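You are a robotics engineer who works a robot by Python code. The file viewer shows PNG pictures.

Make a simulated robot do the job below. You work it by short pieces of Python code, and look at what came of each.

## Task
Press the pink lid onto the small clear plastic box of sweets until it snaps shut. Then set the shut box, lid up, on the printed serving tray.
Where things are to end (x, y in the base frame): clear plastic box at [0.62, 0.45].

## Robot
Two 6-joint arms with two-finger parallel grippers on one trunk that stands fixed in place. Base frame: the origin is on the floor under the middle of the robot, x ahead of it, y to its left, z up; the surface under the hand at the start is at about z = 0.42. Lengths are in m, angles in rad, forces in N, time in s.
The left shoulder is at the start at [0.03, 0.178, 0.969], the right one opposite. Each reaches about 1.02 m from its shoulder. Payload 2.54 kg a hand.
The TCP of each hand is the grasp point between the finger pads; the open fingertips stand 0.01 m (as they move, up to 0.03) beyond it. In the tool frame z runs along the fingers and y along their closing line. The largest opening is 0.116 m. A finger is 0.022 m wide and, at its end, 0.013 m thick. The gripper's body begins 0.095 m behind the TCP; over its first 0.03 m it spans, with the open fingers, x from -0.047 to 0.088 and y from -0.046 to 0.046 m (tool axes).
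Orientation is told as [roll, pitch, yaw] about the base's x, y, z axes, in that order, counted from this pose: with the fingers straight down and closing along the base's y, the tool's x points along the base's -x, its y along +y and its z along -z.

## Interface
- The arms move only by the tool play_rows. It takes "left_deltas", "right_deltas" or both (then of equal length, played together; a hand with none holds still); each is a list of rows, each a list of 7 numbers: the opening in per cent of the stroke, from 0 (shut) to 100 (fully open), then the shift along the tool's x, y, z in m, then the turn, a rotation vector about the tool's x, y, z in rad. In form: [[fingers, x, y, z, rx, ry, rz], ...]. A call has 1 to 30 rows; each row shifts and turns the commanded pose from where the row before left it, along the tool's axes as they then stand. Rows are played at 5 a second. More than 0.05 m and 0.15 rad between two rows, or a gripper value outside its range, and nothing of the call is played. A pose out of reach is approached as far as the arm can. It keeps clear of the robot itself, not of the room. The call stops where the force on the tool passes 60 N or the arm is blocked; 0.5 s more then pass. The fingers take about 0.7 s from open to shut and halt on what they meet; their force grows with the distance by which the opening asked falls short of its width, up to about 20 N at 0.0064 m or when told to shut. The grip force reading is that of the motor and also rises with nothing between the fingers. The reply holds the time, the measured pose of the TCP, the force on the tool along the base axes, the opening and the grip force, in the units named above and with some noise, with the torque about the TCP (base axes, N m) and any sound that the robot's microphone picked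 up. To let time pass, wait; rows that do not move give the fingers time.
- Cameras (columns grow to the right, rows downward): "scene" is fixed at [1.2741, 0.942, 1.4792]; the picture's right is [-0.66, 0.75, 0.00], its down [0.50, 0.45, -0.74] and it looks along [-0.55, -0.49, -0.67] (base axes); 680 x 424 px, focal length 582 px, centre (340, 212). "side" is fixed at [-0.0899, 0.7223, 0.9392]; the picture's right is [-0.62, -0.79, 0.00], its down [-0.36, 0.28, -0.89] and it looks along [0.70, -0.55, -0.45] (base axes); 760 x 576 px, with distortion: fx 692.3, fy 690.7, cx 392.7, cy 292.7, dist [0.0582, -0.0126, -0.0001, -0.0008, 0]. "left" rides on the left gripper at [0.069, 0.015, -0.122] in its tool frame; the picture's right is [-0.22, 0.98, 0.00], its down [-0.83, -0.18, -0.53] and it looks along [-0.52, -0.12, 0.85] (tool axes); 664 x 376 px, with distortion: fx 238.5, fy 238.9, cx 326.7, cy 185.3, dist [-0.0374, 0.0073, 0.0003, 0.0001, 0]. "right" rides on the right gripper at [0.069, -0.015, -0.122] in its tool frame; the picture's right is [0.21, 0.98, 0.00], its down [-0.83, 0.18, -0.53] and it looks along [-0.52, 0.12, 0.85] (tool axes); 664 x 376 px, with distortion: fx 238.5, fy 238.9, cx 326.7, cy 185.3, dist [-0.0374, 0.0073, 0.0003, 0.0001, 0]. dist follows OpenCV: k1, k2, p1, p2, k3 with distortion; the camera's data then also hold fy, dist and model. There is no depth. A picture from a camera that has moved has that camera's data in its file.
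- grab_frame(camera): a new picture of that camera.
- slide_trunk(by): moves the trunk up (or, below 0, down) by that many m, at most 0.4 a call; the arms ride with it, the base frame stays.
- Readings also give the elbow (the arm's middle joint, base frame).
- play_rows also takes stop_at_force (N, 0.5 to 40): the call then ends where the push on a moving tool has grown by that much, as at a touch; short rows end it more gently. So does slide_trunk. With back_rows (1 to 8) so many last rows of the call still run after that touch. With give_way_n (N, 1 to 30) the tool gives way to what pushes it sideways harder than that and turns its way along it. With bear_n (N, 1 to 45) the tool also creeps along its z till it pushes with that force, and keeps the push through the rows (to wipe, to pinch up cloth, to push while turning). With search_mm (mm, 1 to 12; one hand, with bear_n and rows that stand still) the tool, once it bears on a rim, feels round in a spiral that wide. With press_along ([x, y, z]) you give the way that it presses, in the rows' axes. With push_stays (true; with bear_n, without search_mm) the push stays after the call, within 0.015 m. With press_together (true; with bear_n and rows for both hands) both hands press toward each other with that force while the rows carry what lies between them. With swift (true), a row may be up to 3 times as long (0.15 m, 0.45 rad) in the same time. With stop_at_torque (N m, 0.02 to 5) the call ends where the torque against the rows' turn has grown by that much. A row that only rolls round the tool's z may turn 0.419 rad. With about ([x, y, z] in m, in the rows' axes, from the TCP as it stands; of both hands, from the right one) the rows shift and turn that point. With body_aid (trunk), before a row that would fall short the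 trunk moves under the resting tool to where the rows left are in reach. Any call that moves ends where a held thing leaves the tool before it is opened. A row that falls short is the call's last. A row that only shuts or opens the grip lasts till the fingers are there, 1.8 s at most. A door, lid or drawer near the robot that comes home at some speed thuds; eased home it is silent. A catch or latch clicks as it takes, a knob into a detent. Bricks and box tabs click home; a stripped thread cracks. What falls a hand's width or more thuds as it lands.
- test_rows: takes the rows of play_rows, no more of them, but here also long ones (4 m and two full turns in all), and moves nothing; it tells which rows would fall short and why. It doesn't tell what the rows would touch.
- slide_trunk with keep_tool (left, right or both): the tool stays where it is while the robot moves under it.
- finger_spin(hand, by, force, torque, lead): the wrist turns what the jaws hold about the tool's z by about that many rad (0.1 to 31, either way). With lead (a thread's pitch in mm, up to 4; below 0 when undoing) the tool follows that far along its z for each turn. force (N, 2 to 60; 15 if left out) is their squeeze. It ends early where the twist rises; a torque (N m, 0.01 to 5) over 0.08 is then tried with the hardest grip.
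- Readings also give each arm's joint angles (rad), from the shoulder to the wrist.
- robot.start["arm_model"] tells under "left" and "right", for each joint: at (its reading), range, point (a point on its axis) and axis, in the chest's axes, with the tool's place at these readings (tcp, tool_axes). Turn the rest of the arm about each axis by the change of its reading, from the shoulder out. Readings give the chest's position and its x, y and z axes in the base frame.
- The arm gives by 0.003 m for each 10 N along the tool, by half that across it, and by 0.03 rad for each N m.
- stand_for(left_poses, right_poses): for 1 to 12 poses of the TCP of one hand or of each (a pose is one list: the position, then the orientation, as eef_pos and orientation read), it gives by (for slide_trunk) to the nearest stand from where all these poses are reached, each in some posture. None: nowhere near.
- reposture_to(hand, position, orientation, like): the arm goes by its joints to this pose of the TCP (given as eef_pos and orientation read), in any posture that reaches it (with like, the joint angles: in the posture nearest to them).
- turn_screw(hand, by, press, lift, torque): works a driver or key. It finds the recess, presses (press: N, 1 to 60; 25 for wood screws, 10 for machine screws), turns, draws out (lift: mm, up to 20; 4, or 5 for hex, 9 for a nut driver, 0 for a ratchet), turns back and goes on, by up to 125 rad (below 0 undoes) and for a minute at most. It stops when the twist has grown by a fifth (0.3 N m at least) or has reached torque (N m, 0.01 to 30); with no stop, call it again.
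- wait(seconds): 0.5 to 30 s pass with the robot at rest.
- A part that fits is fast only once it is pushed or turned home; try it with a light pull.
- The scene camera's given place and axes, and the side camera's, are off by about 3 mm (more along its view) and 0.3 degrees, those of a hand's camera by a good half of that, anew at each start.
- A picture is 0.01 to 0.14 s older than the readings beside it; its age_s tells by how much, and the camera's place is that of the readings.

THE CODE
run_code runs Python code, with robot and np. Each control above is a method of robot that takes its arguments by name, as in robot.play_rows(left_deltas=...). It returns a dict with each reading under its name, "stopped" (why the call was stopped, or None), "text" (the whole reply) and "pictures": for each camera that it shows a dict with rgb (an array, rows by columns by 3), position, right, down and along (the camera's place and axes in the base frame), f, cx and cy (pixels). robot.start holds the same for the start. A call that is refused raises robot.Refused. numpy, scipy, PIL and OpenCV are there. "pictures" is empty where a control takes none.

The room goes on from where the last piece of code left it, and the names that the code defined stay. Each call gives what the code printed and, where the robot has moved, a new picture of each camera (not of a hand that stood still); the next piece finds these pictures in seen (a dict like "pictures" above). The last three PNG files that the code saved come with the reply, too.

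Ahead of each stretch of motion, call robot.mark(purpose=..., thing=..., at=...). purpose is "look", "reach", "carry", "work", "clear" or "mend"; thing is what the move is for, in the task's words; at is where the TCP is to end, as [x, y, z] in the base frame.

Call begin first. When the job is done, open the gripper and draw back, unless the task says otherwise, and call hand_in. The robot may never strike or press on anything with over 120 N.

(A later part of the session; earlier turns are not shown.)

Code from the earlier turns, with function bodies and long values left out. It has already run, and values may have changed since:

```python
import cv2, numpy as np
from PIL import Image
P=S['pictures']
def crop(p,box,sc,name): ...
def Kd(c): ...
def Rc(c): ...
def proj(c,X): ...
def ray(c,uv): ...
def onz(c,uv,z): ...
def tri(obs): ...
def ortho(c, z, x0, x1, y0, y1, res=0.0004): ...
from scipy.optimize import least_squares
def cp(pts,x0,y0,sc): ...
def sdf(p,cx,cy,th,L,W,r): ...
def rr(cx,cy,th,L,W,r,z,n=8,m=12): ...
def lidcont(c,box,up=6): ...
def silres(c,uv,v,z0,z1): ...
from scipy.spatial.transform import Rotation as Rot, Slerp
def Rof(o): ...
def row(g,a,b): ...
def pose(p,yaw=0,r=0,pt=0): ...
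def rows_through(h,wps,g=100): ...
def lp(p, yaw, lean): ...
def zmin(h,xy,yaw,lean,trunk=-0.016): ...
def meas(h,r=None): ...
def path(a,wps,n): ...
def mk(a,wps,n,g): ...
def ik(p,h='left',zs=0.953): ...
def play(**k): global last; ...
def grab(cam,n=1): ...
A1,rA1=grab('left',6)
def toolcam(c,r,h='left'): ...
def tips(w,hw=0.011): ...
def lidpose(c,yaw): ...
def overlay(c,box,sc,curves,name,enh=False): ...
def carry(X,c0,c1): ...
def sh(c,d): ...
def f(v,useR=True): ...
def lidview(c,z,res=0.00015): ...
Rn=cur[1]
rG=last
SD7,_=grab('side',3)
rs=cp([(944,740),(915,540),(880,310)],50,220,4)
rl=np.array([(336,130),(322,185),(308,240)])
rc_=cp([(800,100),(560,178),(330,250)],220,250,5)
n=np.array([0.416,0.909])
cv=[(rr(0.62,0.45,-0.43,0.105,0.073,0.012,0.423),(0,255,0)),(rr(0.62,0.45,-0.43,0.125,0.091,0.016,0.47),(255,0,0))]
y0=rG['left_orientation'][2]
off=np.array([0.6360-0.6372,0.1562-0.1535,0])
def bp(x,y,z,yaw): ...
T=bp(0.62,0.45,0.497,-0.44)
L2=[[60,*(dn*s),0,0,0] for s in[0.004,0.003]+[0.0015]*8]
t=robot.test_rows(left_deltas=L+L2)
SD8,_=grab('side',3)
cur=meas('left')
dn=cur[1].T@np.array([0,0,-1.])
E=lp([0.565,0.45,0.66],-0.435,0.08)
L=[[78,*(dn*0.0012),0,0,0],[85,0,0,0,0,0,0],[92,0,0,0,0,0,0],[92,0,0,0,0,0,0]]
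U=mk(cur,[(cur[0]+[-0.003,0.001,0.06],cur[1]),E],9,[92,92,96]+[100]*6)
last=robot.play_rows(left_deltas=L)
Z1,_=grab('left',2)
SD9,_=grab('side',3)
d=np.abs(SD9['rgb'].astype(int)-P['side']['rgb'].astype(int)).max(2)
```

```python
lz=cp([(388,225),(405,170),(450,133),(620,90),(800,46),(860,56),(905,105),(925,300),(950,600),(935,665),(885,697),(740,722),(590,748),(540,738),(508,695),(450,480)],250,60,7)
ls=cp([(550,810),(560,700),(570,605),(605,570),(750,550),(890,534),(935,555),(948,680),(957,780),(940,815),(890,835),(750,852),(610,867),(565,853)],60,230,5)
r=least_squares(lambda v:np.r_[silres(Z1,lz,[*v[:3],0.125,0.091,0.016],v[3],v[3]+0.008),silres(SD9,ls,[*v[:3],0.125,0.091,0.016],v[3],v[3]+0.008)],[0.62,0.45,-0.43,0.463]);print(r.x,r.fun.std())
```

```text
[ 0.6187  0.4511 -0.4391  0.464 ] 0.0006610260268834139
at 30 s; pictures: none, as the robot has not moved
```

Request:
hand_in()

```text
Handed in.
```

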